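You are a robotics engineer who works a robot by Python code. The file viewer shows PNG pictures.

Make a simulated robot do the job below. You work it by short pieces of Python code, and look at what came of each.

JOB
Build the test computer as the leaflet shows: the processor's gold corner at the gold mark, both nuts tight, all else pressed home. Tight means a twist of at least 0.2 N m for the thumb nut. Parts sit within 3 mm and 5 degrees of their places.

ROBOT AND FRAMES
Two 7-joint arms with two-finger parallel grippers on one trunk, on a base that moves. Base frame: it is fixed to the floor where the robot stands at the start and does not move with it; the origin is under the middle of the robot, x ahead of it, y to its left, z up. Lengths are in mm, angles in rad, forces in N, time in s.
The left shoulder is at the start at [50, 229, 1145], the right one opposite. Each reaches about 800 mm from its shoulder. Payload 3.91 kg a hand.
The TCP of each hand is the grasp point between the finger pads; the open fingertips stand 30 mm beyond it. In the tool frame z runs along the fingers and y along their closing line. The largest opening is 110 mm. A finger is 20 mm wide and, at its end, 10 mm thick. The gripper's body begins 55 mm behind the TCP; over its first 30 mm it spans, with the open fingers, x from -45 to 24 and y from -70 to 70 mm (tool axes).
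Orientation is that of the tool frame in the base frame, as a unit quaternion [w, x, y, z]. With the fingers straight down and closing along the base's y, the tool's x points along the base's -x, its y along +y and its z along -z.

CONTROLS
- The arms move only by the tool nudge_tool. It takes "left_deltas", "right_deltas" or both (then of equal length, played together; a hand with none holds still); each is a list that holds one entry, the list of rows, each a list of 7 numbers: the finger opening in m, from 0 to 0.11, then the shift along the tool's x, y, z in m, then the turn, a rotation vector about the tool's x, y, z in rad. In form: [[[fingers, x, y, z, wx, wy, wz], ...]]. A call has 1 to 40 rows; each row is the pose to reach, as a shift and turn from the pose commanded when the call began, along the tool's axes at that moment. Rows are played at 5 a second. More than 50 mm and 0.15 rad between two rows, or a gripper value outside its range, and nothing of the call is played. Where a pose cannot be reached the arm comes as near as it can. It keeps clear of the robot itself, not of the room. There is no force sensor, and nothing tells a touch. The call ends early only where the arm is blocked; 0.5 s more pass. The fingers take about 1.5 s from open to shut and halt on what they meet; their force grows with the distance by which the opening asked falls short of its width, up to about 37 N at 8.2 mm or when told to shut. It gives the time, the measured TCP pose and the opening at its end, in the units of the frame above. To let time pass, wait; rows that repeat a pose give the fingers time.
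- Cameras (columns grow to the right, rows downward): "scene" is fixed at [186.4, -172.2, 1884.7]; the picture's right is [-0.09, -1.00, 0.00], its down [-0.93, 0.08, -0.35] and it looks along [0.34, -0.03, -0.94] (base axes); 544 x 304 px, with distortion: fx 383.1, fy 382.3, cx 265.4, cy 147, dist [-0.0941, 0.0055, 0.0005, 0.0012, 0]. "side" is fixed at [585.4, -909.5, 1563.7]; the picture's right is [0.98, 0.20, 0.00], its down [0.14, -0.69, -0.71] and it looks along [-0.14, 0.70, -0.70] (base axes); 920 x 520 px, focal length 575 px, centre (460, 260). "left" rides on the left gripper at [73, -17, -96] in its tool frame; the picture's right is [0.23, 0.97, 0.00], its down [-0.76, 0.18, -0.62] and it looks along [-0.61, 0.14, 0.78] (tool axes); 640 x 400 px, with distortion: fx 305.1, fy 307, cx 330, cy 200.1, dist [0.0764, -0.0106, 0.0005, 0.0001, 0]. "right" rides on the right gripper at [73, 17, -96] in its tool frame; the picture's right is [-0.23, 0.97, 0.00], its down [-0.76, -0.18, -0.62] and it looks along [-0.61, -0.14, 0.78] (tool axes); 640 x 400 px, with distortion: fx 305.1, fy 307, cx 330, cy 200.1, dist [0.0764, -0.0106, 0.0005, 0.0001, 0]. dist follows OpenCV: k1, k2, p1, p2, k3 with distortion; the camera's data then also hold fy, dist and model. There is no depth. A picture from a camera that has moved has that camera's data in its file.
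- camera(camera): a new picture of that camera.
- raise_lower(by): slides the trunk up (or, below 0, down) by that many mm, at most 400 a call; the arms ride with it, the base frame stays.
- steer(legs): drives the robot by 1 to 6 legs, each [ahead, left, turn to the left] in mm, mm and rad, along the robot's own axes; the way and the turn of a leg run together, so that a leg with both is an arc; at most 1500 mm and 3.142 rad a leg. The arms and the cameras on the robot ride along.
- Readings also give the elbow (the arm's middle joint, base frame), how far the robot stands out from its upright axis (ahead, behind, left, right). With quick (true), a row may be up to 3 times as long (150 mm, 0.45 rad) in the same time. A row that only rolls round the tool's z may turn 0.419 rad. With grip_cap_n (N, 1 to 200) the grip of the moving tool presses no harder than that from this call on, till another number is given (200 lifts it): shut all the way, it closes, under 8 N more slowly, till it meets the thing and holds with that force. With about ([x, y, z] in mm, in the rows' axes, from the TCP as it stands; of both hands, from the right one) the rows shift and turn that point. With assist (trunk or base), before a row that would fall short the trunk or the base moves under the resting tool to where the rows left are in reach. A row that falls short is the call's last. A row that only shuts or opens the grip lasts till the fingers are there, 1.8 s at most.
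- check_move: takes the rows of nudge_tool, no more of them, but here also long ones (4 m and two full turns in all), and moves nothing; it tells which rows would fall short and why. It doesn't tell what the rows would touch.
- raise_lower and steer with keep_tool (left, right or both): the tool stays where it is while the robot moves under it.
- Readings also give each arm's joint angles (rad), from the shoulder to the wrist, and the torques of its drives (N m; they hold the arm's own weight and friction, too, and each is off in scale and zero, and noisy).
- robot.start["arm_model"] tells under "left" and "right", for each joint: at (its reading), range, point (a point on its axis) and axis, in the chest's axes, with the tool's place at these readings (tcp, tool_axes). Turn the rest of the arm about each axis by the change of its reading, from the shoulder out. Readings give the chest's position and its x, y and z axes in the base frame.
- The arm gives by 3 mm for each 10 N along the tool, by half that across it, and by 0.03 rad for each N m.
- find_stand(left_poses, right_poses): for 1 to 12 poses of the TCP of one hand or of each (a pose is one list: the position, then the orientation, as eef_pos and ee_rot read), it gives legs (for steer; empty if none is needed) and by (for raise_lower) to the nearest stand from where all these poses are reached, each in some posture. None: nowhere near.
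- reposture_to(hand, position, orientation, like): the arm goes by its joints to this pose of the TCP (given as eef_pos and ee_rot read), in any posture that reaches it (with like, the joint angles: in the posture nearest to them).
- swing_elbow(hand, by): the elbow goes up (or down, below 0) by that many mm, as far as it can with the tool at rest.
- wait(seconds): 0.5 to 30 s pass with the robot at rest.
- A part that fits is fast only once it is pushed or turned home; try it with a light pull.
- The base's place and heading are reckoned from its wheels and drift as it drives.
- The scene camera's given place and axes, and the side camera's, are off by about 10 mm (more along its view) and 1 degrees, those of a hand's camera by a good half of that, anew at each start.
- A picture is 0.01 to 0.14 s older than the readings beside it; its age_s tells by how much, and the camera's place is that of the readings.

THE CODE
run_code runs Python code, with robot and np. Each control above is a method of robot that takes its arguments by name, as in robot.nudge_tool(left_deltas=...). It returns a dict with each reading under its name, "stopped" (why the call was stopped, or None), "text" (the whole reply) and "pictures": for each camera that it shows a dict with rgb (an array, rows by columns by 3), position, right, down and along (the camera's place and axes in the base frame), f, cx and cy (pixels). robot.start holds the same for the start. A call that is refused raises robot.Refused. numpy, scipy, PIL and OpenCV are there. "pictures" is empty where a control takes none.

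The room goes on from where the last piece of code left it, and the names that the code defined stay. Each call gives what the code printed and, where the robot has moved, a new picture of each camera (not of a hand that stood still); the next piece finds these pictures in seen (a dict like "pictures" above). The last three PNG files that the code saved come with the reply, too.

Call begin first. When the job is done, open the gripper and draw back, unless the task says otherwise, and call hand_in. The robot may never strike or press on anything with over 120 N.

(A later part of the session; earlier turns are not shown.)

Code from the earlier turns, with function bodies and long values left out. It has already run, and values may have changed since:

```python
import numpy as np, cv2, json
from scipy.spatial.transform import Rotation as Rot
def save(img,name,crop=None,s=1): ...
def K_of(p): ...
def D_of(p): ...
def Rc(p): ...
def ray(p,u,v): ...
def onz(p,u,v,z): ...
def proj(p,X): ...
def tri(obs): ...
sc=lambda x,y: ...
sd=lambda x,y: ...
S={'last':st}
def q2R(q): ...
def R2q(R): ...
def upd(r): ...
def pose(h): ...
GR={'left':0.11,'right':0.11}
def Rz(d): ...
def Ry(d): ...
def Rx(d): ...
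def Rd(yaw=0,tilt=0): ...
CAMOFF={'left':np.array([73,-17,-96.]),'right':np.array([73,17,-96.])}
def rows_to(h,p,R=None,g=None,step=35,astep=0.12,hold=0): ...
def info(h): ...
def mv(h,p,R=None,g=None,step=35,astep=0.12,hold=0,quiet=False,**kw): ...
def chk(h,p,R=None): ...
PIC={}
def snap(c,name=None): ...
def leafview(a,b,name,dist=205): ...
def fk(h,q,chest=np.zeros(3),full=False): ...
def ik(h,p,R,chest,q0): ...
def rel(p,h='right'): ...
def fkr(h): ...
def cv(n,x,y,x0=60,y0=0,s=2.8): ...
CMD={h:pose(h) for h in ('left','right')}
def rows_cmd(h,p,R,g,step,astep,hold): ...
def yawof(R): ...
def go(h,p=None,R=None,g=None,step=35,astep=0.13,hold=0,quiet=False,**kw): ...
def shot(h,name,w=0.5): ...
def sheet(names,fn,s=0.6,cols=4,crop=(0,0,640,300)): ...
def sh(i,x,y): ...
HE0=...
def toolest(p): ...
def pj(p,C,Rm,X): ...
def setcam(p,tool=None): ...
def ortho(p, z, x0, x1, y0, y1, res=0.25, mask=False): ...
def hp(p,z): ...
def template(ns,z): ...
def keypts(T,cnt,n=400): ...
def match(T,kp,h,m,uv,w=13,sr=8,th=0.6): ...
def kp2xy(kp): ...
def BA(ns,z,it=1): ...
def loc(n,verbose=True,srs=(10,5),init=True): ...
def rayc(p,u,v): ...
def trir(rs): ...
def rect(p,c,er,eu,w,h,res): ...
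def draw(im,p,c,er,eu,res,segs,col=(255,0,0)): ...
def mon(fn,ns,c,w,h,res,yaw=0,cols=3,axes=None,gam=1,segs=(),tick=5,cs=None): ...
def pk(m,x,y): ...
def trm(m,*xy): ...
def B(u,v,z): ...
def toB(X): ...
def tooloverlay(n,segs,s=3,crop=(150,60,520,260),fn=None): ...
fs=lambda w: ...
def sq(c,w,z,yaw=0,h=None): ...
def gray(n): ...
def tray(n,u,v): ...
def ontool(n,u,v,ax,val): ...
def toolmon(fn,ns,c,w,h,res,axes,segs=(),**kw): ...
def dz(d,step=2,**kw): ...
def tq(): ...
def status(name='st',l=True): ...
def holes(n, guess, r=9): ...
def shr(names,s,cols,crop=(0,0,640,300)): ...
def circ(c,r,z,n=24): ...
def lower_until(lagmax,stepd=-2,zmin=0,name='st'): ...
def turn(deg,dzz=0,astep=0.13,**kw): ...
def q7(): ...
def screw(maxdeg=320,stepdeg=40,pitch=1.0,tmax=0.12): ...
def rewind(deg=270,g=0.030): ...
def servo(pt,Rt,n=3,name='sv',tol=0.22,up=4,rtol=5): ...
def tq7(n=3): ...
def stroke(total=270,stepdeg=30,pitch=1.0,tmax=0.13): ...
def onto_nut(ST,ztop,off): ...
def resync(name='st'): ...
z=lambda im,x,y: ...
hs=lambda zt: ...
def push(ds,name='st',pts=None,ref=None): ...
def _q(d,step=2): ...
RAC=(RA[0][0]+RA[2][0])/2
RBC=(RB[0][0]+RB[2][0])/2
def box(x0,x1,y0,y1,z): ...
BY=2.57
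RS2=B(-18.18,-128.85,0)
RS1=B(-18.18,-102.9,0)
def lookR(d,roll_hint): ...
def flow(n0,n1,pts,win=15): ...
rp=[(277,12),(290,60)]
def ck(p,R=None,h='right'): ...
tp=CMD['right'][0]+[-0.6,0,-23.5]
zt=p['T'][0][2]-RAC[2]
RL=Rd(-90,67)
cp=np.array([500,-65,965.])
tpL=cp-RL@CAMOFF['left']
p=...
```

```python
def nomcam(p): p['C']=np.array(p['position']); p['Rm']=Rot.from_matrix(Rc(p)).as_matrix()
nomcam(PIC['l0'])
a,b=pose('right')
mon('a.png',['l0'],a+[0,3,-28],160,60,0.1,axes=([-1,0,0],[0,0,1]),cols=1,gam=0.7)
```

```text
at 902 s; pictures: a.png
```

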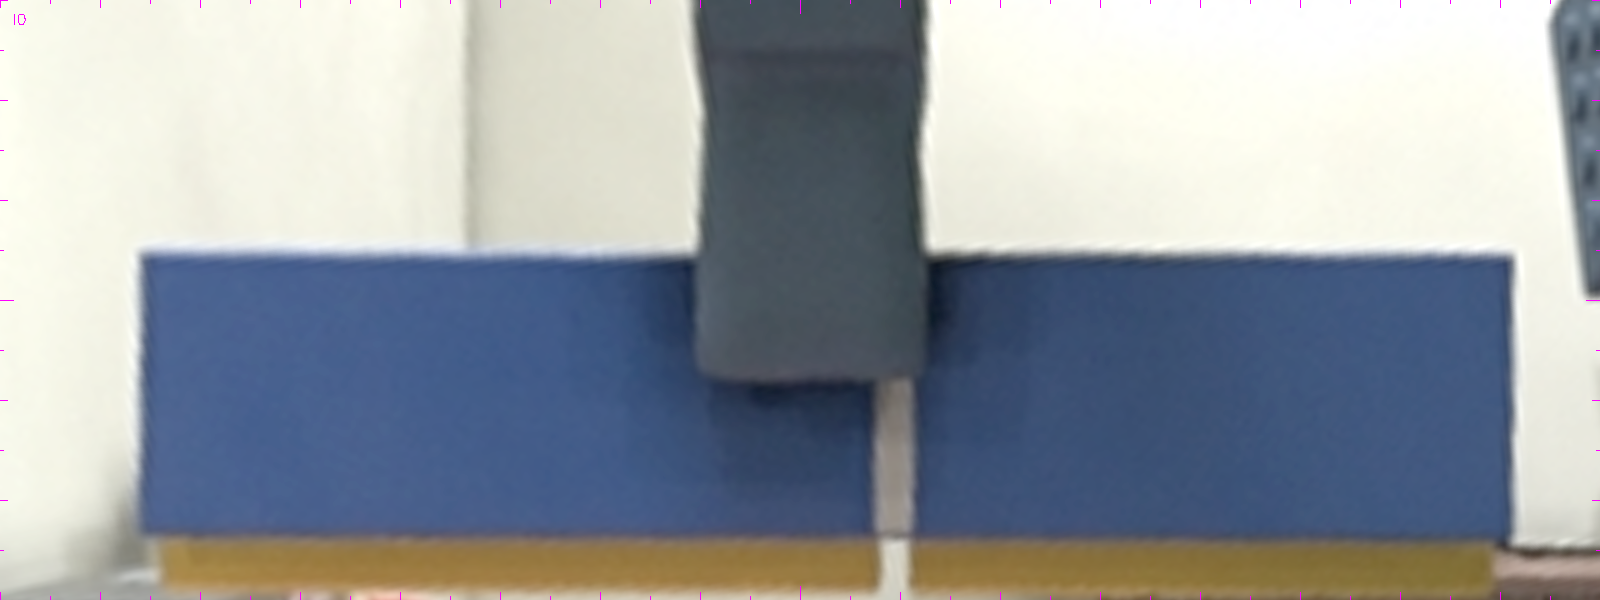

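```python
LPARK=(np.array([450,150,1080.]),Rd(-30,20))
go('left',*LPARK,quiet=True)
go('right',[600,-600,965],Rd(-177.6),quiet=True)
Rt=Rd(-180+BY); pt=RS1-Rt@[-0.3,0.3,0]
go('right',pt+[0,0,950],Rd(-180+BY-0.2),quiet=True); upd(robot.wait(seconds=0.5))
go('right',pt+[0,0,895],step=10,quiet=True); dz(-12,step=4)
servo(pt+[0,0,883],Rt,tol=0.25,rtol=3.5,n=4)
print('target',pt)
lower_until(2.5,-1.5,864)
PIC['ref']=PIC['st']
```

```text
servo err [-0.32 -0.24 -0.07] [-3.6 -2.5  3.8]
 servo err [ 0.52  0.34 -0.21] [ 4.7 -3.6  3.2]
 servo err [-0.3   0.57 -0.2 ] [-1.3  7.2 -5.1]
 servo err [-0.01 -0.43 -0.98] [-3.4 -2.7  2.9]
 servo err [-0.05  0.16 -0.88] [ 7.5 -2.4  3.7]
target [ 628.38 -665.62    0.  ]
cmd z 881.5 tcp [ 628.33 -665.9   882.06] vis lag [ 0.07 -0.52  0.56] tilt [-2.2 -6.6] yaw -177.61 w 5.9 tq [13.75 -2.58  5.65 -1.34 -0.05  0.   -0.02]
cmd z 880.0 tcp [ 628.36 -665.87  880.68] vis lag [ 0.09 -0.5   0.68] tilt [-2.7 -5.6] yaw -177.59 w 5.9 tq [13.49 -2.31  5.78 -1.08  0.01 -0.02 -0.02]
cmd z 878.5 tcp [ 628.31 -665.91  878.82] vis lag [ 0.05 -0.53  0.32] tilt [-3.  -4.1] yaw -177.60 w 5.9 tq [13.82 -2.53  5.52 -1.45 -0.04  0.   -0.01]
cmd z 877.0 tcp [ 628.32 -665.99  877.48] vis lag [ 0.05 -0.62  0.48] tilt [-2.6 -5.3] yaw -177.63 w 5.9 tq [13.57 -2.44  5.51 -1.42 -0.02 -0.01 -0.03]
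cmd z 875.5 tcp [ 628.42 -665.76  876.24] vis lag [ 0.16 -0.38  0.74] tilt [-1.1 -3.8] yaw -177.57 w 5.9 tq [13.12 -1.6   5.35 -1.83 -0.16  0.09  0.  ]
cmd z 874.0 tcp [ 628.61 -665.56  874.96] vis lag [ 0.34 -0.18  0.96] tilt [-3.6 -4.9] yaw -177.56 w 5.9 tq [13.36 -1.76  5.46 -1.45 -0.13  0.09  0.03]
cmd z 872.5 tcp [ 628.81 -665.71  873.65] vis lag [ 0.55 -0.33  1.15] tilt [-0.3 -3.6] yaw -177.60 w 5.9 tq [12.63 -1.48  4.83 -1.08  0.06  0.2  -0.05]
cmd z 871.0 tcp [ 628.85 -665.71  873.72] vis lag [ 0.58 -0.33  2.72] tilt [-0.6 -4.2] yaw -177.60 w 5.9 tq [11.56 -1.89  4.49 -0.41  0.09 -0.06  0.04]
at 927 s; pictures: scene, right, left, side
```

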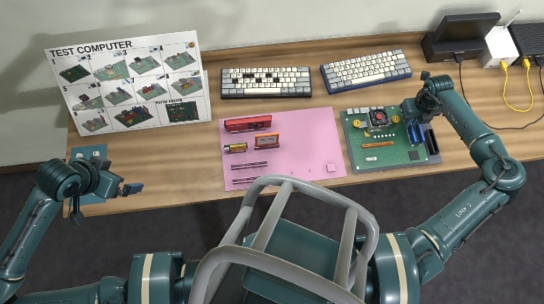

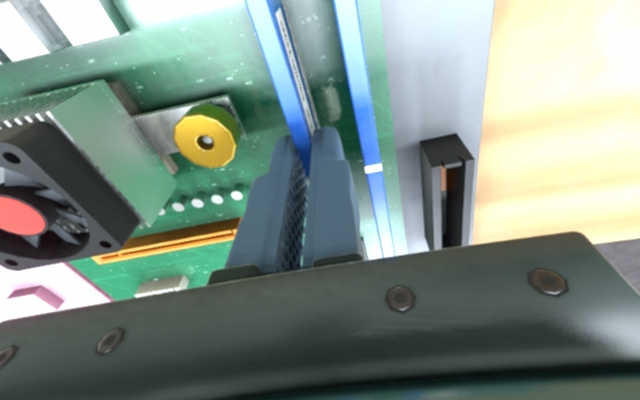

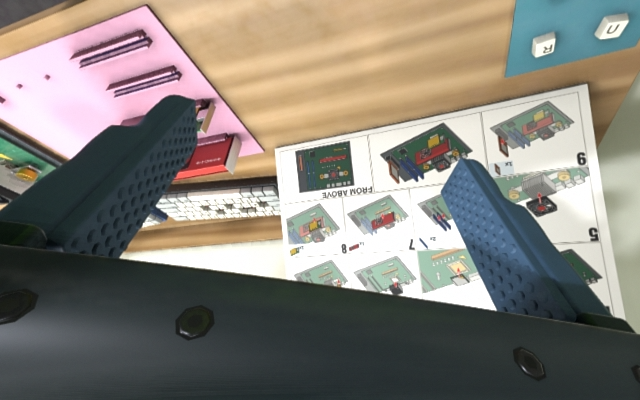

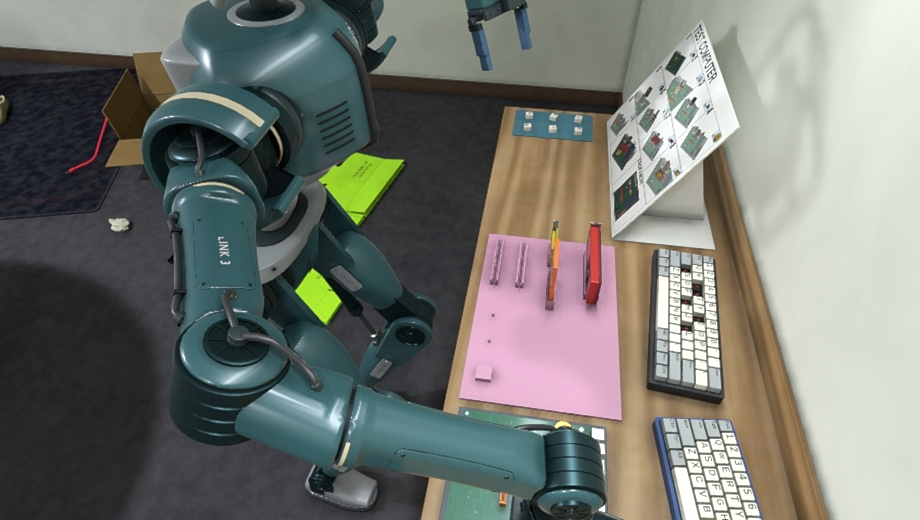

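```python
push([-3,-3,-2,-2,-2],pts=rp,ref='ref')
```

```text
cmd z 868.0 tcp [ 628.82 -665.69  873.89] vis lag [ 0.56 -0.31  5.89] tilt [ 0.3 -6. ] yaw -177.63 w 5.9 tq [ 8.51 -1.88  2.8   0.53  0.38  0.02 -0.04]
   in-hand shift px [[-0.0, 0.0], [-0.0, -0.0]]
cmd z 865.0 tcp [ 628.83 -665.68  873.65] vis lag [ 0.57 -0.31  8.65] tilt [-0.4 -5.1] yaw -177.60 w 5.9 tq [ 6.35 -2.17  1.71  1.14  0.48 -0.35  0.01]
   in-hand shift px [[-0.0, -0.2], [0.0, -0.0]]
cmd z 863.0 tcp [ 628.83 -665.64  873.58] vis lag [ 0.57 -0.27 10.58] tilt [-0.5 -5.8] yaw -177.59 w 5.9 tq [ 4.68 -2.83  1.16  1.81  0.53 -0.64  0.02]
   in-hand shift px [[-0.1, 0.1], [-0.1, -0.0]]
cmd z 861.0 tcp [ 628.84 -665.61  873.51] vis lag [ 0.58 -0.24 12.51] tilt [-0.5 -6.6] yaw -177.60 w 5.9 tq [ 3.07 -3.1   0.62  2.13  0.59 -0.94  0.02]
   in-hand shift px [[-0.1, 0.0], [-0.1, 0.0]]
st few matches 3
cmd z 859.0 tcp [ 628.44 -665.38  866.53] rd lag [ 0.17 -0.01  7.53] tilt [ 1.5 -5.7] yaw -177.71 w 5.9 tq [ 1.51 -3.39 -0.3   2.59  0.65 -1.18  0.02]
   in-hand shift px [[-0.1, -0.2], [-0.0, -0.0]]
at 932 s; pictures: scene, side
```

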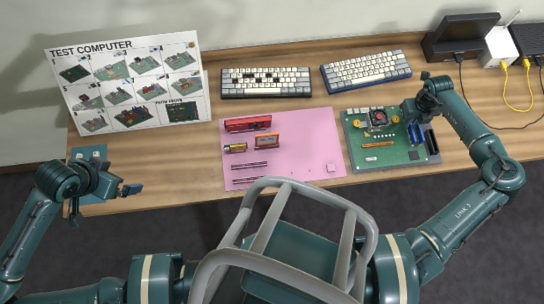

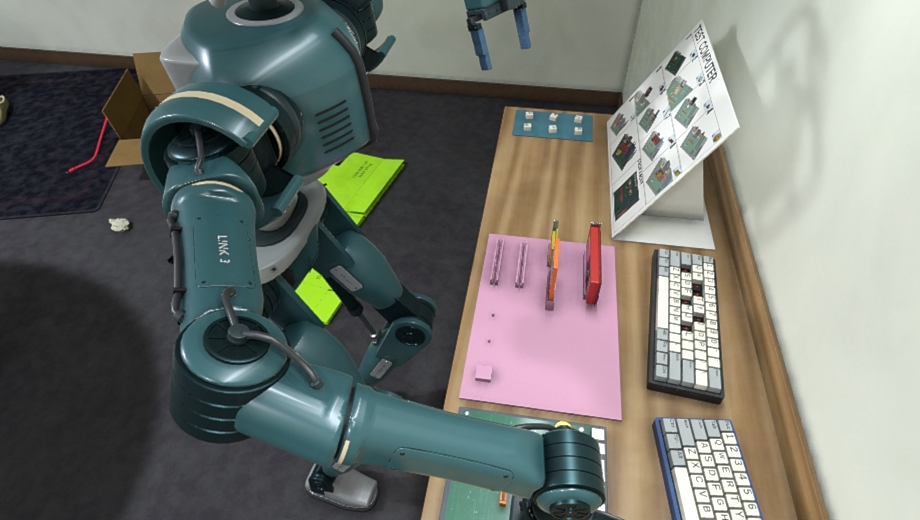

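```python
def toolest(p):
    t0,R0_=HE0[p['hand']]
    Rcam=Rot.from_matrix(Rc(p)).as_matrix()@R0_.T
    R=Rot.from_matrix(np.stack([p['tR'],Rcam,p['fk'][1]])).mean().as_matrix()
    rd=(p['tp']+(p['position']-R@t0))/2; c=p['cmd'][0]
    return np.where(np.abs(rd-c)<1.8,(rd+c)/2,rd),R
def jac(h='right'):
    q=np.array(S['last'][h+'_joint angles']); p0,R0_=fk(h,q); J=np.zeros((6,7))
    for i in range(7):
        d=q.copy(); d[i]+=1e-4; p1,R1=fk(h,d); J[:3,i]=(p1-p0)/1e-4/1000; J[3:,i]=Rot.from_matrix(R1@R0_.T).as_rotvec()/1e-4
    return J
def wrench(t0):
    J=jac(); d=tq()-t0; W=1/np.array([.4,.5,.25,.3,.06,.06,.03])
    w=np.linalg.lstsq(J.T*W[:,None],d*W,rcond=None)[0]; return w
T0=np.array([13.6,-2.45,5.55,-1.35,-0.02,-0.01,-0.02])
print(wrench(T0),jac()[2]); status()
```

```text
[ -5.04   7.69 -27.29  -0.6   -2.02  -0.03] [ 0.44 -0.03  0.28 -0.05 -0.   -0.    0.  ]
cmd z 859.0 tcp [ 628.78 -665.59  873.61] vis lag [ 0.52 -0.21 14.61] tilt [ 2.1 -7.9] yaw -177.68 w 5.9 tq [ 1.46 -3.91 -0.11  2.25  0.67 -1.18  0.01]
at 933 s; pictures: scene, side
```

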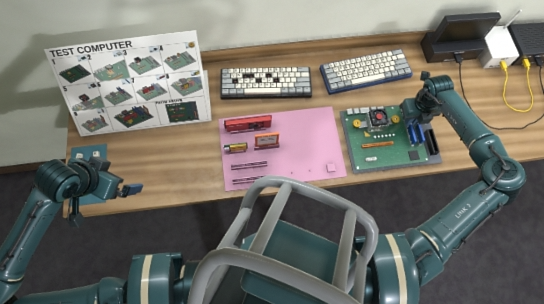

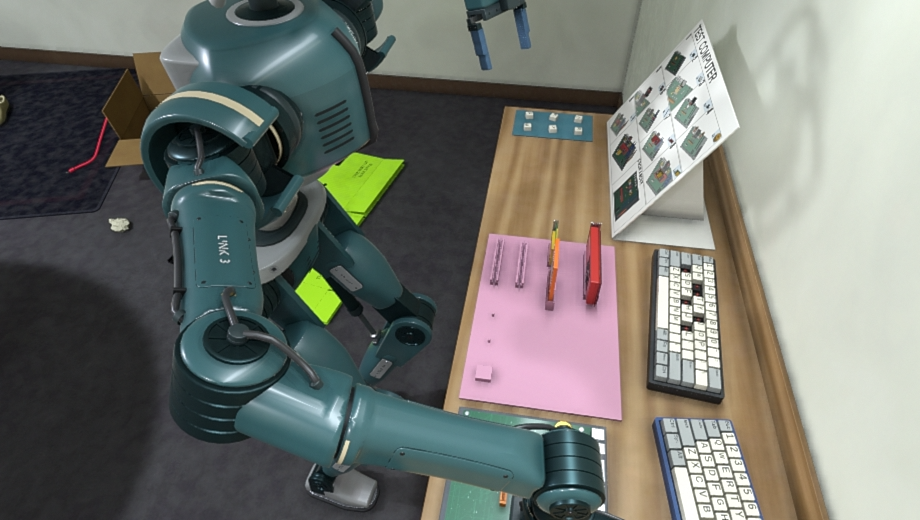

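```python
for d in (-2,-2,-2):
    z0=PIC['st']['T'][0][2]; push([d],pts=rp,ref='ref'); print('   wrench',wrench(T0).round(1))
    if z0-PIC['st']['T'][0][2]>0.8: break
```

```text
cmd z 857.0 tcp [ 628.68 -665.61  873.6 ] vis lag [ 0.42 -0.23 16.6 ] tilt [ 6.1 -7.9] yaw -177.69 w 5.9 tq [ 0.04 -3.95 -0.89  2.4   0.61 -1.32  0.06]
   in-hand shift px [[-0.0, 0.2], [-0.1, 0.0]]
   wrench [ -1.    7.1 -31.5  -0.5  -1.4  -0.1]
cmd z 855.0 tcp [ 628.8  -665.6   872.18] vis lag [ 0.53 -0.22 17.18] tilt [ 8.1 -6.1] yaw -177.68 w 5.9 tq [-0.26 -4.37 -0.88  2.32  0.63 -1.37  0.01]
   in-hand shift px [[-0.2, 1.2], [-0.1, 1.7]]
   wrench [  1.3   6.8 -32.5  -0.4  -1.   -0. ]
at 935 s; pictures: scene, side
```

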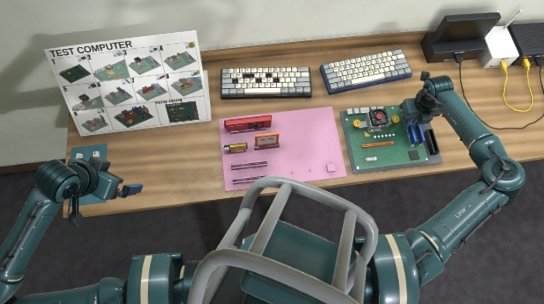

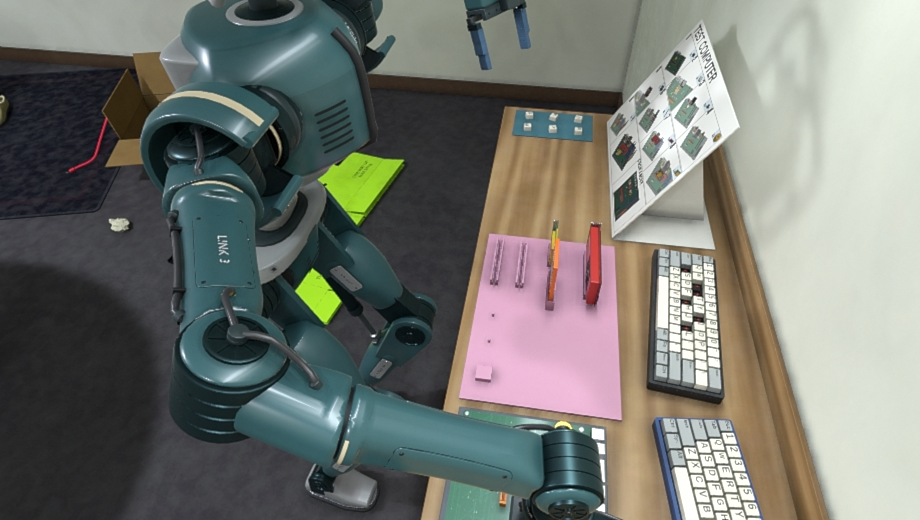

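```python
_q(16.5,step=3); status(); push([1.5,1.5]); _q(-3)
go('right',g=0.014,quiet=True); dz(55,step=10); 
go('right',RS1+[0,0,930],Rd(-87.6),g=0.05,quiet=True); upd(robot.wait(seconds=0.5))
go('right',RS1+[0,0,895],step=8,quiet=True); status(); T0=tq(); print(S['last']['right_joint angles'])
mon('a.png',['st'],B(-18.2,-116,858),150,50,0.1,BY+90,cols=1,segs=[sq(RS1,131.3,858,BY,7),sq(RS2,131.3,858,BY,7)])
```

```text
cmd z 871.5 tcp [ 628.88 -665.66  872.11] vis lag [ 0.62 -0.29  0.61] tilt [ 5.6 -2.8] yaw -177.58 w 5.9 tq [12.16 -0.7   4.9  -0.65  0.08  0.8  -0.01]
cmd z 873.0 tcp [ 628.89 -665.68  872.06] vis lag [ 0.63 -0.31 -0.94] tilt [ 5.2 -2.3] yaw -177.58 w 5.9 tq [12.93 -1.47  5.12 -0.87  0.11  0.91 -0.03]
cmd z 874.5 tcp [ 628.93 -665.66  872.06] vis lag [ 0.67 -0.29 -2.44] tilt [ 4.6 -2.4] yaw -177.55 w 5.9 tq [14.61 -1.34  5.75 -1.09  0.1   1.15 -0.04]
cmd z 895.0 tcp [ 628.03 -666.9   895.39] vis lag [-0.07 -0.97  0.39] tilt [-1.3 -3.6] yaw -87.55 w 49.8 tq [12.79 -2.77  5.6  -1.18  0.03  0.   -0.02]
[1.709, 1.126, -2.004, 1.314, -1.435, 1.29, -1.456]
at 949 s; pictures: scene, right, side, a.png
```

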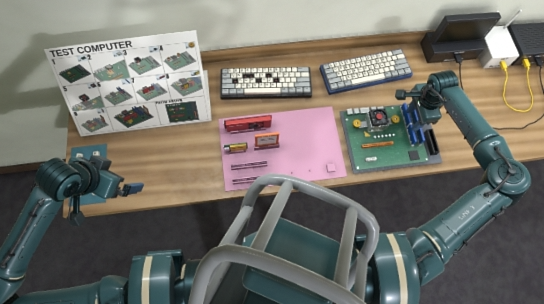

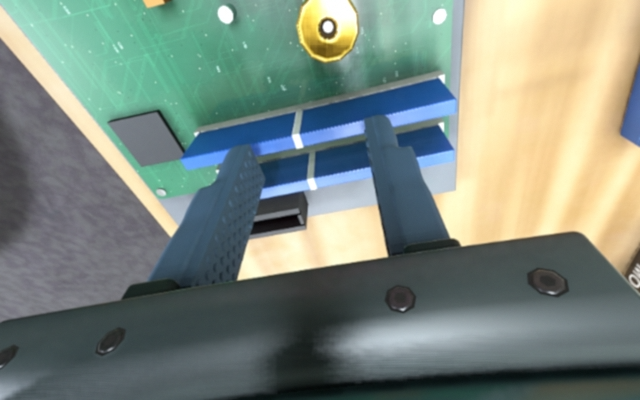

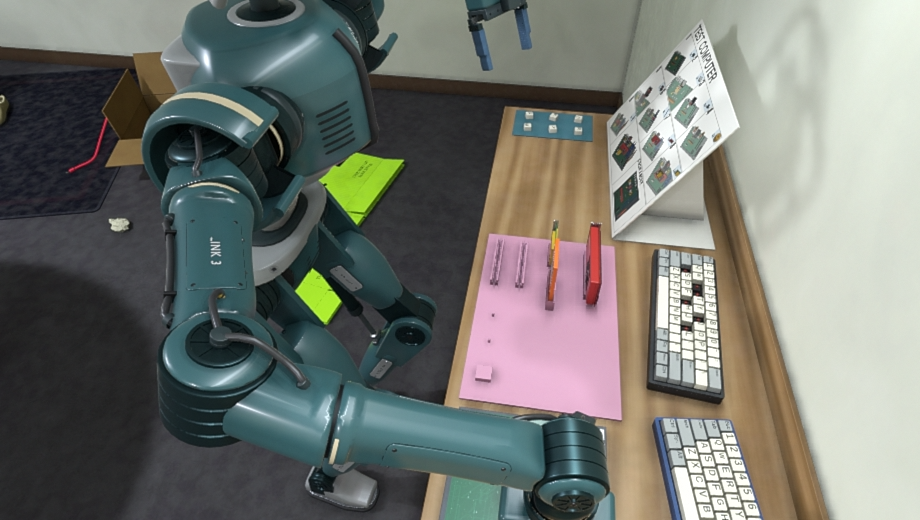

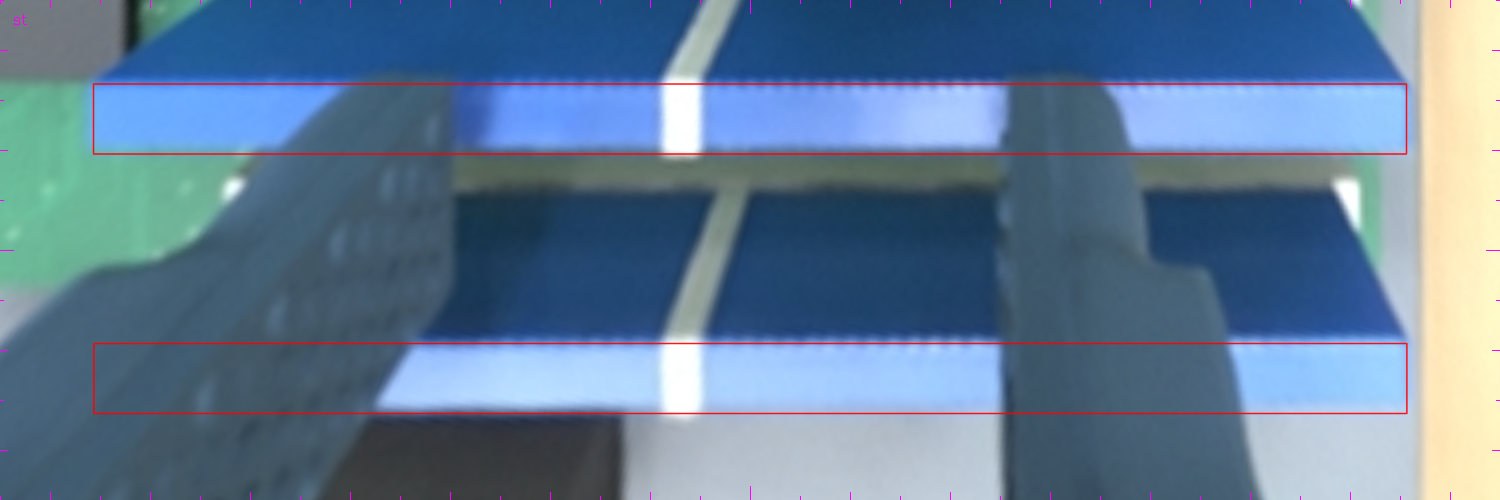

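```python
go('right',CMD['right'][0]+[0,0.8,-5],step=3,quiet=True); status(); T0=tq()
push([-4.5,-2]); z0=PIC['st']['T'][0][2]
for d in (-6,-5,-3,-3,-2,-2,-2):
    push([d]); w=wrench(T0); print('   wrench',w.round(1))
    if w[2]<-47 or z0-PIC['st']['T'][0][2]>1.0: break
```

```text
cmd z 890.0 tcp [ 628.39 -665.89  890.39] vis lag [ 0.29 -0.76  0.39] tilt [-1.6 -2.9] yaw -87.51 w 49.8 tq [13.41 -1.5   5.78 -1.06  0.03 -0.03  0.  ]
cmd z 885.5 tcp [ 628.04 -666.04  885.82] vis lag [-0.06 -0.91  0.32] tilt [-2.4 -3. ] yaw -87.57 w 49.8 tq [12.81 -1.45  5.11 -0.58  0.1  -0.04 -0.01]
cmd z 883.5 tcp [ 628.02 -666.04  885.82] vis lag [-0.07 -0.91  2.32] tilt [-1.8 -2.5] yaw -87.56 w 49.8 tq [11.35 -2.08  4.65 -0.64  0.08 -0.15  0.  ]
cmd z 877.5 tcp [ 628.02 -665.96  885.83] vis lag [-0.08 -0.83  8.33] tilt [-1.4 -4.2] yaw -87.56 w 49.8 tq [ 6.71 -2.88  2.42  0.62  0.27 -0.91  0.04]
   wrench [  1.9   3.6 -16.8  -0.3  -0.5  -0. ]
cmd z 872.5 tcp [ 628.01 -665.9   885.88] vis lag [-0.08 -0.77 13.38] tilt [-0.7 -5.2] yaw -87.55 w 49.8 tq [ 2.77 -3.87  0.4   1.29  0.38 -1.58  0.07]
   wrench [  5.1   4.9 -27.6  -0.4  -0.5  -0.1]
cmd z 869.5 tcp [ 628.03 -665.88  885.81] vis lag [-0.07 -0.75 16.31] tilt [-1.  -6.3] yaw -87.57 w 49.8 tq [ 0.49 -4.14 -0.5   1.79  0.46 -1.92  0.07]
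   wrench [  5.4   5.8 -32.9  -0.4  -0.8  -0.1]
cmd z 866.5 tcp [ 628.03 -665.9   885.79] vis lag [-0.07 -0.77 19.29] tilt [-0.7 -6.3] yaw -87.57 w 49.8 tq [-1.42 -4.58 -1.5   2.45  0.53 -2.27  0.13]
   wrench [  4.9   7.5 -37.9  -0.6  -1.2  -0.1]
cmd z 864.5 tcp [ 628.02 -665.87  885.97] vis lag [-0.07 -0.74 21.47] tilt [ 0.6 -6.8] yaw -87.58 w 49.8 tq [-3.33 -4.96 -2.09  2.75  0.63 -2.49  0.14]
   wrench [  6.4   8.1 -42.1  -0.6  -1.1  -0.1]
cmd z 862.5 tcp [ 628.04 -665.79  886.  ] vis lag [-0.05 -0.66 23.5 ] tilt [ 0.6 -7.8] yaw -87.58 w 49.8 tq [-4.61 -5.42 -2.75  3.    0.7  -2.88  0.14]
   wrench [  8.1   8.3 -46.5  -0.5  -1.2  -0.1]
cmd z 860.5 tcp [ 628.08 -665.81  885.81] vis lag [-0.02 -0.68 25.31] tilt [-0.6 -7.9] yaw -87.59 w 49.8 tq [-6.19 -5.83 -3.8   3.33  0.72 -3.09  0.16]
   wrench [  9.1   8.9 -51.1  -0.6  -1.2  -0.2]
at 960 s; pictures: scene, right, left, side
```

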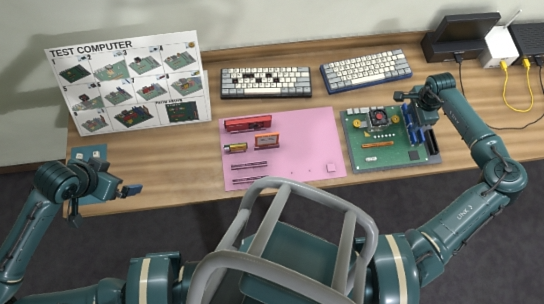

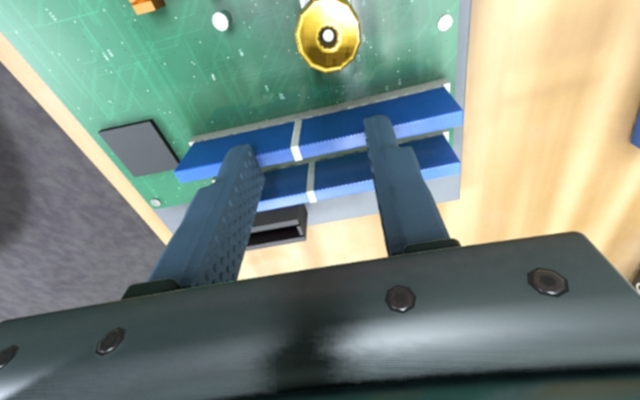

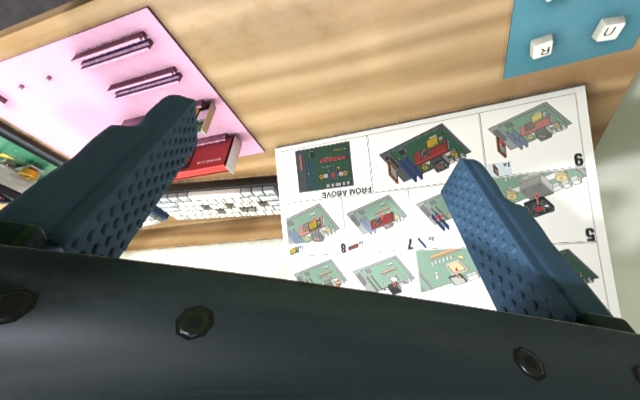

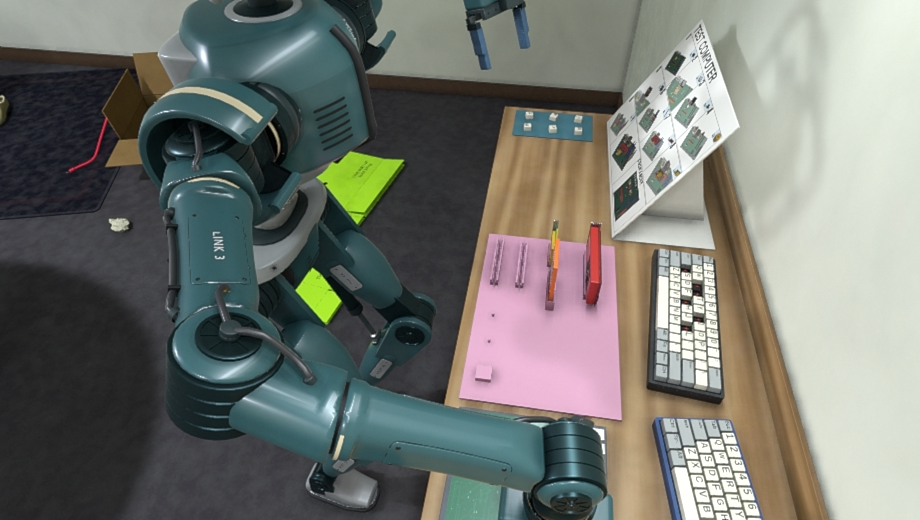

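```python
_q(38,step=4); status()
go('right',CMD['right'][0]+RS2-RS1,quiet=True,step=10); upd(robot.wait(seconds=0.5)); dz(-8,step=3); status(); T0=tq()
push([-5,-2]); z0=PIC['st']['T'][0][2]
for d in (-7,-6,-4,-3):
    push([d]); w=wrench(T0); print('   wrench',w.round(1))
    if w[2]<-42 or z0-PIC['st']['T'][0][2]>1.0: break
_q(35,step=4); status(); dz(60,step=15)
```

```text
cmd z 898.5 tcp [ 628.36 -665.64  898.3 ] vis lag [ 0.26 -0.51 -0.2 ] tilt [0.6 1.9] yaw -87.56 w 49.8 tq [13.37 -2.67  5.64 -0.99  0.01 -0.05 -0.03]
cmd z 890.5 tcp [ 629.14 -691.43  890.9 ] vis lag [-0.15 -0.38  0.4 ] tilt [2.8 1.6] yaw -87.52 w 49.8 tq [13.29 -1.21  5.47 -1.19  0.02 -0.04 -0.01]
cmd z 885.5 tcp [ 628.91 -691.57  886.24] vis lag [-0.39 -0.52  0.74] tilt [0.2 1.4] yaw -87.55 w 49.8 tq [12.75 -1.61  5.02 -1.03  0.   -0.06  0.02]
cmd z 883.5 tcp [ 628.88 -691.55  886.29] vis lag [-0.42 -0.5   2.79] tilt [1.1 0.7] yaw -87.56 w 49.8 tq [11.45 -1.78  4.68 -0.71  0.12 -0.18 -0.02]
cmd z 876.5 tcp [ 628.84 -691.42  886.39] vis lag [-0.45 -0.37  9.89] tilt [ 2. -2.] yaw -87.57 w 49.8 tq [ 6.12 -3.19  1.94  0.88  0.42 -1.02  0.02]
   wrench [  2.6   4.1 -18.5  -0.3  -0.5  -0. ]
cmd z 870.5 tcp [ 628.9  -691.34  886.26] vis lag [-0.39 -0.29 15.76] tilt [ 1.5 -3.3] yaw -87.55 w 49.8 tq [ 1.42 -3.92 -0.15  1.85  0.56 -1.79  0.09]
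   wrench [  3.8   5.9 -30.4  -0.5  -1.   -0.1]
cmd z 866.5 tcp [ 628.97 -691.42  886.2 ] vis lag [-0.33 -0.37 19.7 ] tilt [ 0.3 -1.8] yaw -87.57 w 49.8 tq [-0.95 -4.29 -1.53  1.29  0.14 -2.77  0.06]
   wrench [  9.    3.6 -39.1  -0.4  -1.   -0.1]
cmd z 863.5 tcp [ 628.93 -691.29  886.48] vis lag [-0.37 -0.24 22.98] tilt [ 3.4 -4.6] yaw -87.56 w 49.8 tq [-4.04 -5.18 -2.7   3.06  0.75 -2.47  0.1 ]
   wrench [  6.3   7.9 -44.1  -0.6  -1.2  -0.1]
cmd z 898.5 tcp [ 629.36 -691.84  898.94] vis lag [ 0.06 -0.79  0.44] tilt [1.5 1.3] yaw -87.56 w 49.8 tq [12.87 -2.6   5.44 -1.16  0.04 -0.07  0.  ]
at 979 s; pictures: scene, right, left, side
```

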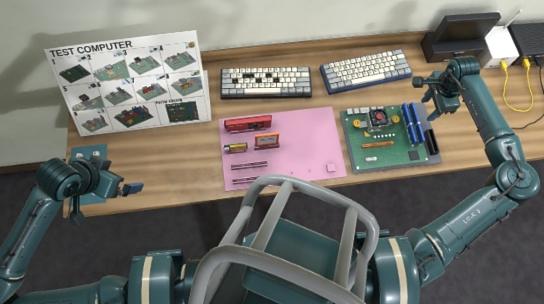

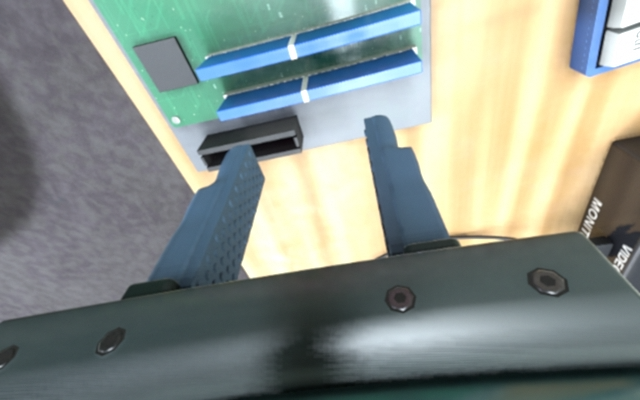

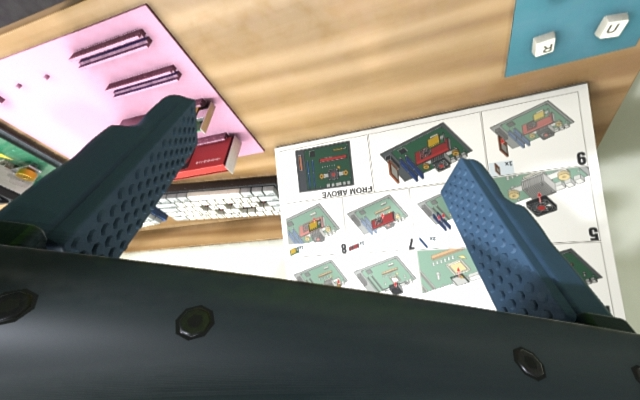

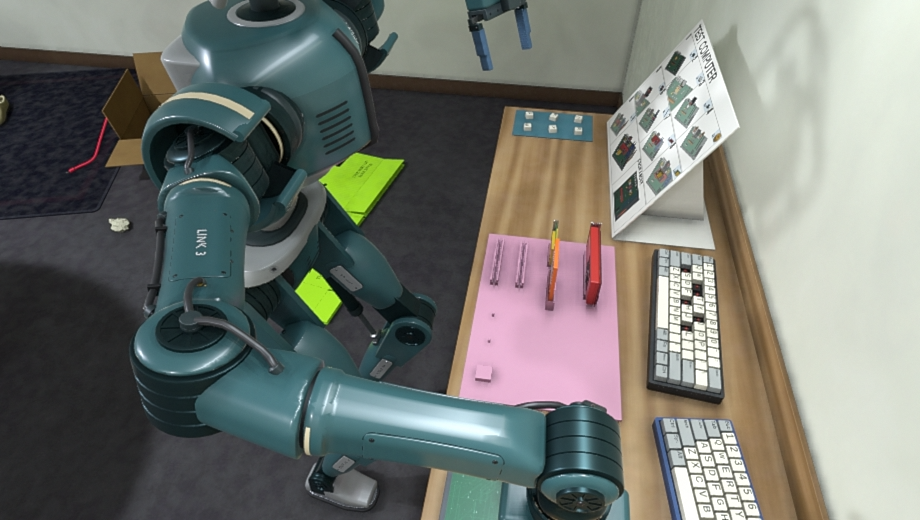

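```python
go('right',[600,-400,985],Rd(-87.4,-10),g=0.08,quiet=True)
V=[('g3',[640,-170,965],-87.4,-10),('g4',[640,-180,965],-180,-12),('g5',[660,-180,960],-255,-10),('g6',[590,-140,965],-20,0)]
for n,p,y,t in V:
    if n=='g6': go('right',[620,-170,980],Rd(-130),quiet=True)
    if ck(p,Rd(y,t)): go('right',p,Rd(y,t),quiet=True); shot('right',n); setcam(PIC[n])
mon('a.png',[v[0] for v in V],[668,-165,868],180,50,0.12,2.6,cols=1)
```

```text
every row is in reach
every row is in reach
every row is in reach
every row is in reach
at 998 s; pictures: scene, right, side, a.png
```

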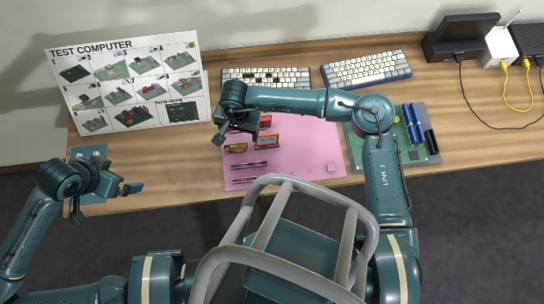

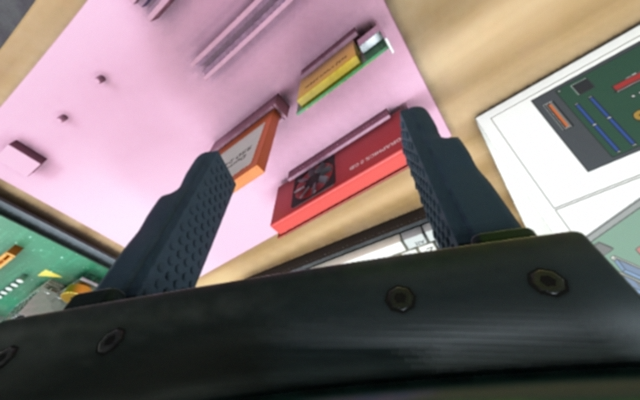

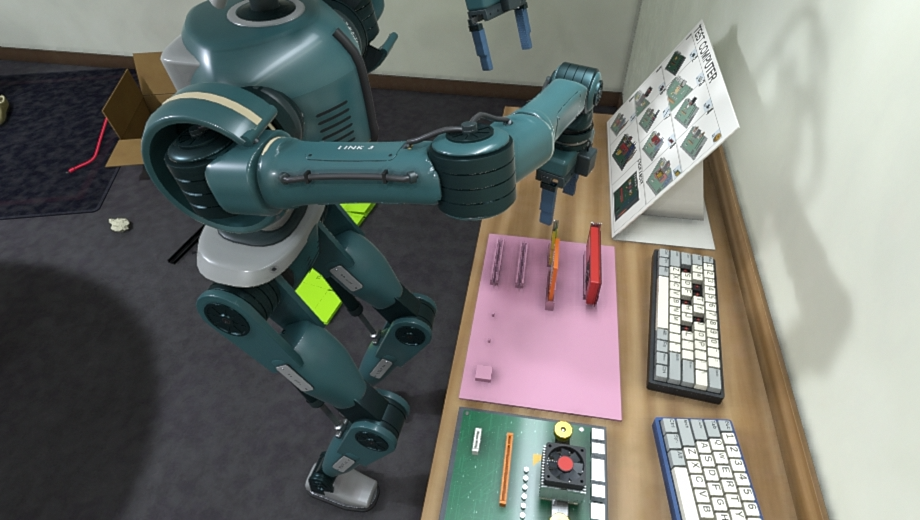

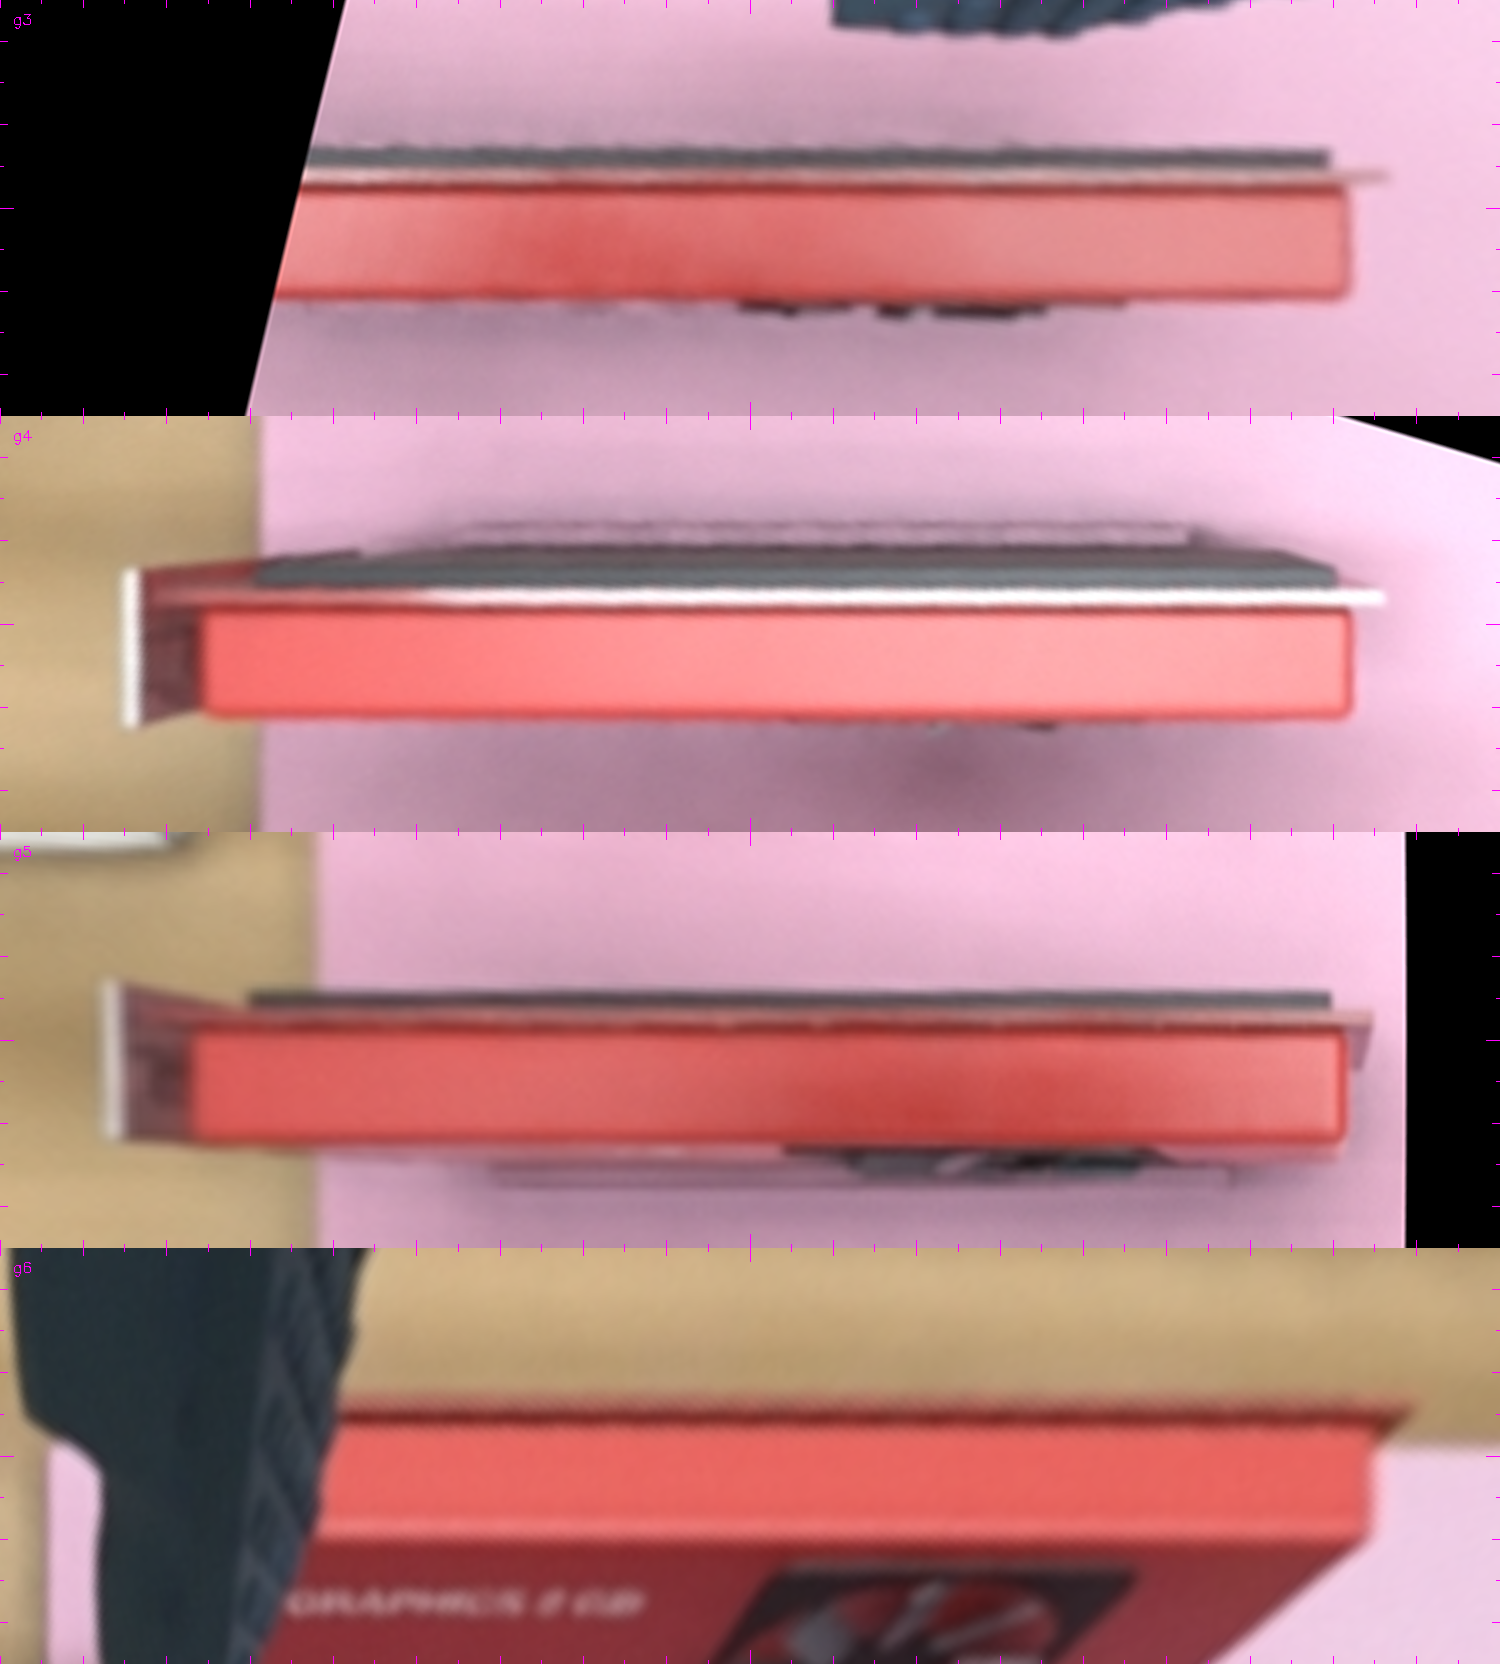

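```python
print('shroud nr',trm('a',(1352,297),(1354,719),(1348,1143),(1370,1538)),'pcb',trm('a',(1389,176),(1386,597),(1372,1019),(1413,1411)),'back',trm('a',(1331,149),(1338,567),(1332,992)))
print('bracket',trm('a',(130,647),(113,1060)))
go('right',[620,-165,980],Rd(-87.6),g=0.032,quiet=True)
GP=np.array([665.6,-152,0])
go('right',GP+[0,0,975],quiet=True); go('right',GP+[0,0,908],step=12); p=shot('right','a0'); setcam(p); print(p['T'][0])
zt=p['T'][0][2]-871.5
toolmon('a.png',['a0'],[-15,0,zt],150,44,0.1,([-1,0,0],[0,1,0]),segs=[box(-84,58,-9,9,zt)],cols=1)
```

```text
shroud nr (array([ 659.82, -237.42,  870.01]), [1.07, 0.37, 1.09, 0.73]) pcb (array([ 674.29, -240.12,  871.7 ]), [1.05, 0.69, 1.16, 1.15]) back (array([ 677.75, -234.99,  866.86]), [0.52, 0.45, 0.82])
bracket (array([662.04, -93.16, 873.07]), [0.6, 0.6])
r t1003 cmd [ 665.6 -152.   908. ] yaw -87.6 err [ 0.8 -0.4 -0.5] fk [ 0.8 -0.   0.5] rot(mrad) [3. 3. 2.] w 32.4 stop None
[ 665.52 -152.4   908.15]
at 1003 s; pictures: scene, right, side, a.png
```

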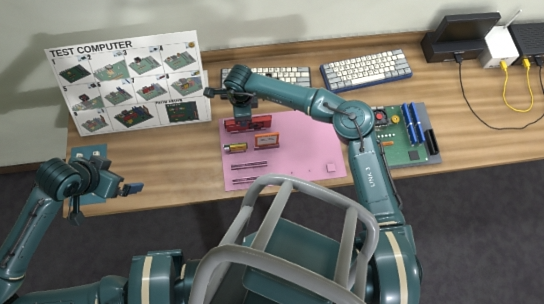

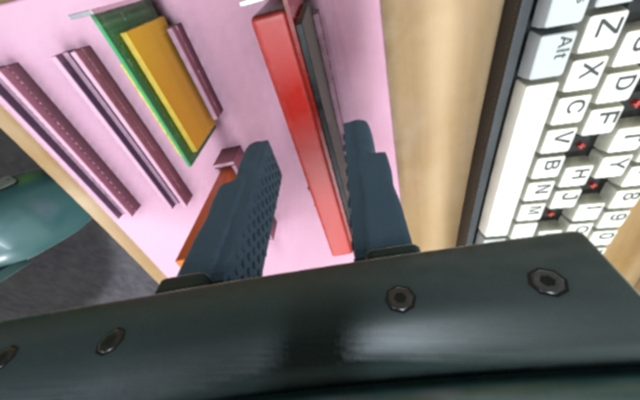

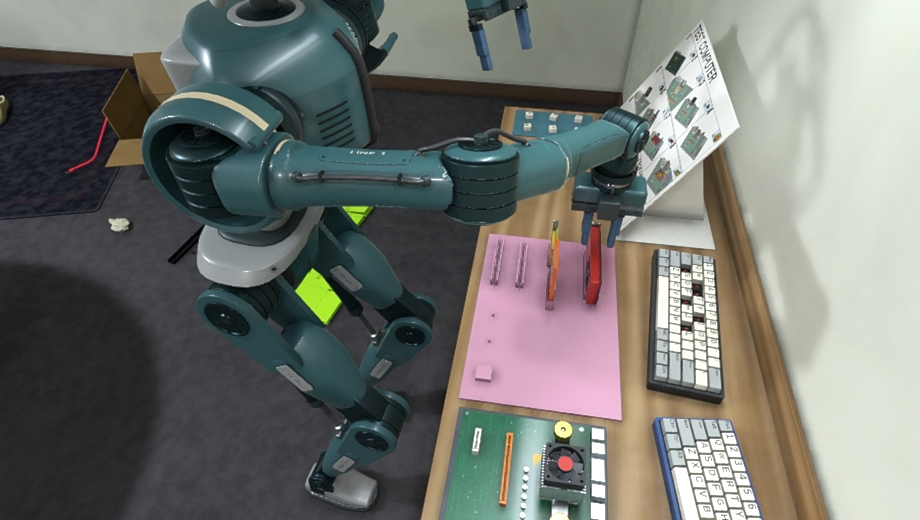

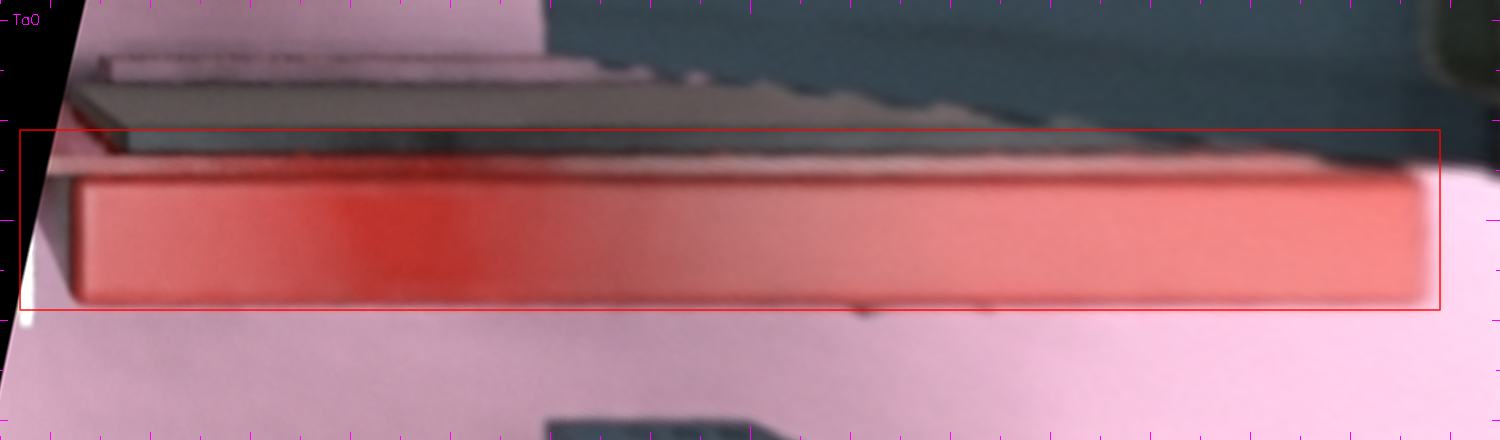

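```python
dz(-32,step=6); p=shot('right','a1'); setcam(p); print(p['T'][0],tq())
go('right',g=0.0,grip_cap_n=200); shot('right','a2'); assert 13<S['last']['right_gripper_width']<20
for d in (4,6,20): _q(d,step=3); print(pose('right')[0],tq())
shot('right','a3')
zt=p['T'][0][2]-871.5; print(zt)
toolmon('a.png',['a1','a2','a3'],[15,0,zt],100,36,0.07,([-1,0,0],[0,1,0]),segs=[box(-84,58,-9,9,zt),[[-80,5.6,zt],[60,5.6,zt]]],cols=1)
```

```text
[ 666.05 -154.5   876.28] [18.79  0.29  5.04 -1.21  0.   -0.03  0.  ]
r t1006 cmd [ 665.6 -152.   876. ] yaw -87.6 err [ 1.6 -0.8  0.2] fk [0.6 0.4 1.5] rot(mrad) [3. 0. 3.] w 17.7 stop None
[ 666.9 -154.7  879.8] [19.19  0.45  5.44 -1.38  0.05  0.09 -0.01]
[ 664.9 -152.4  885.8] [19.25  0.25  5.51 -1.72  0.09  0.08 -0.03]
[ 666.6 -154.   905.5] [18.86 -0.6   5.44 -2.01  0.08  0.05 -0.05]
4.778224146207322
at 1010 s; pictures: scene, right, side, a.png
```

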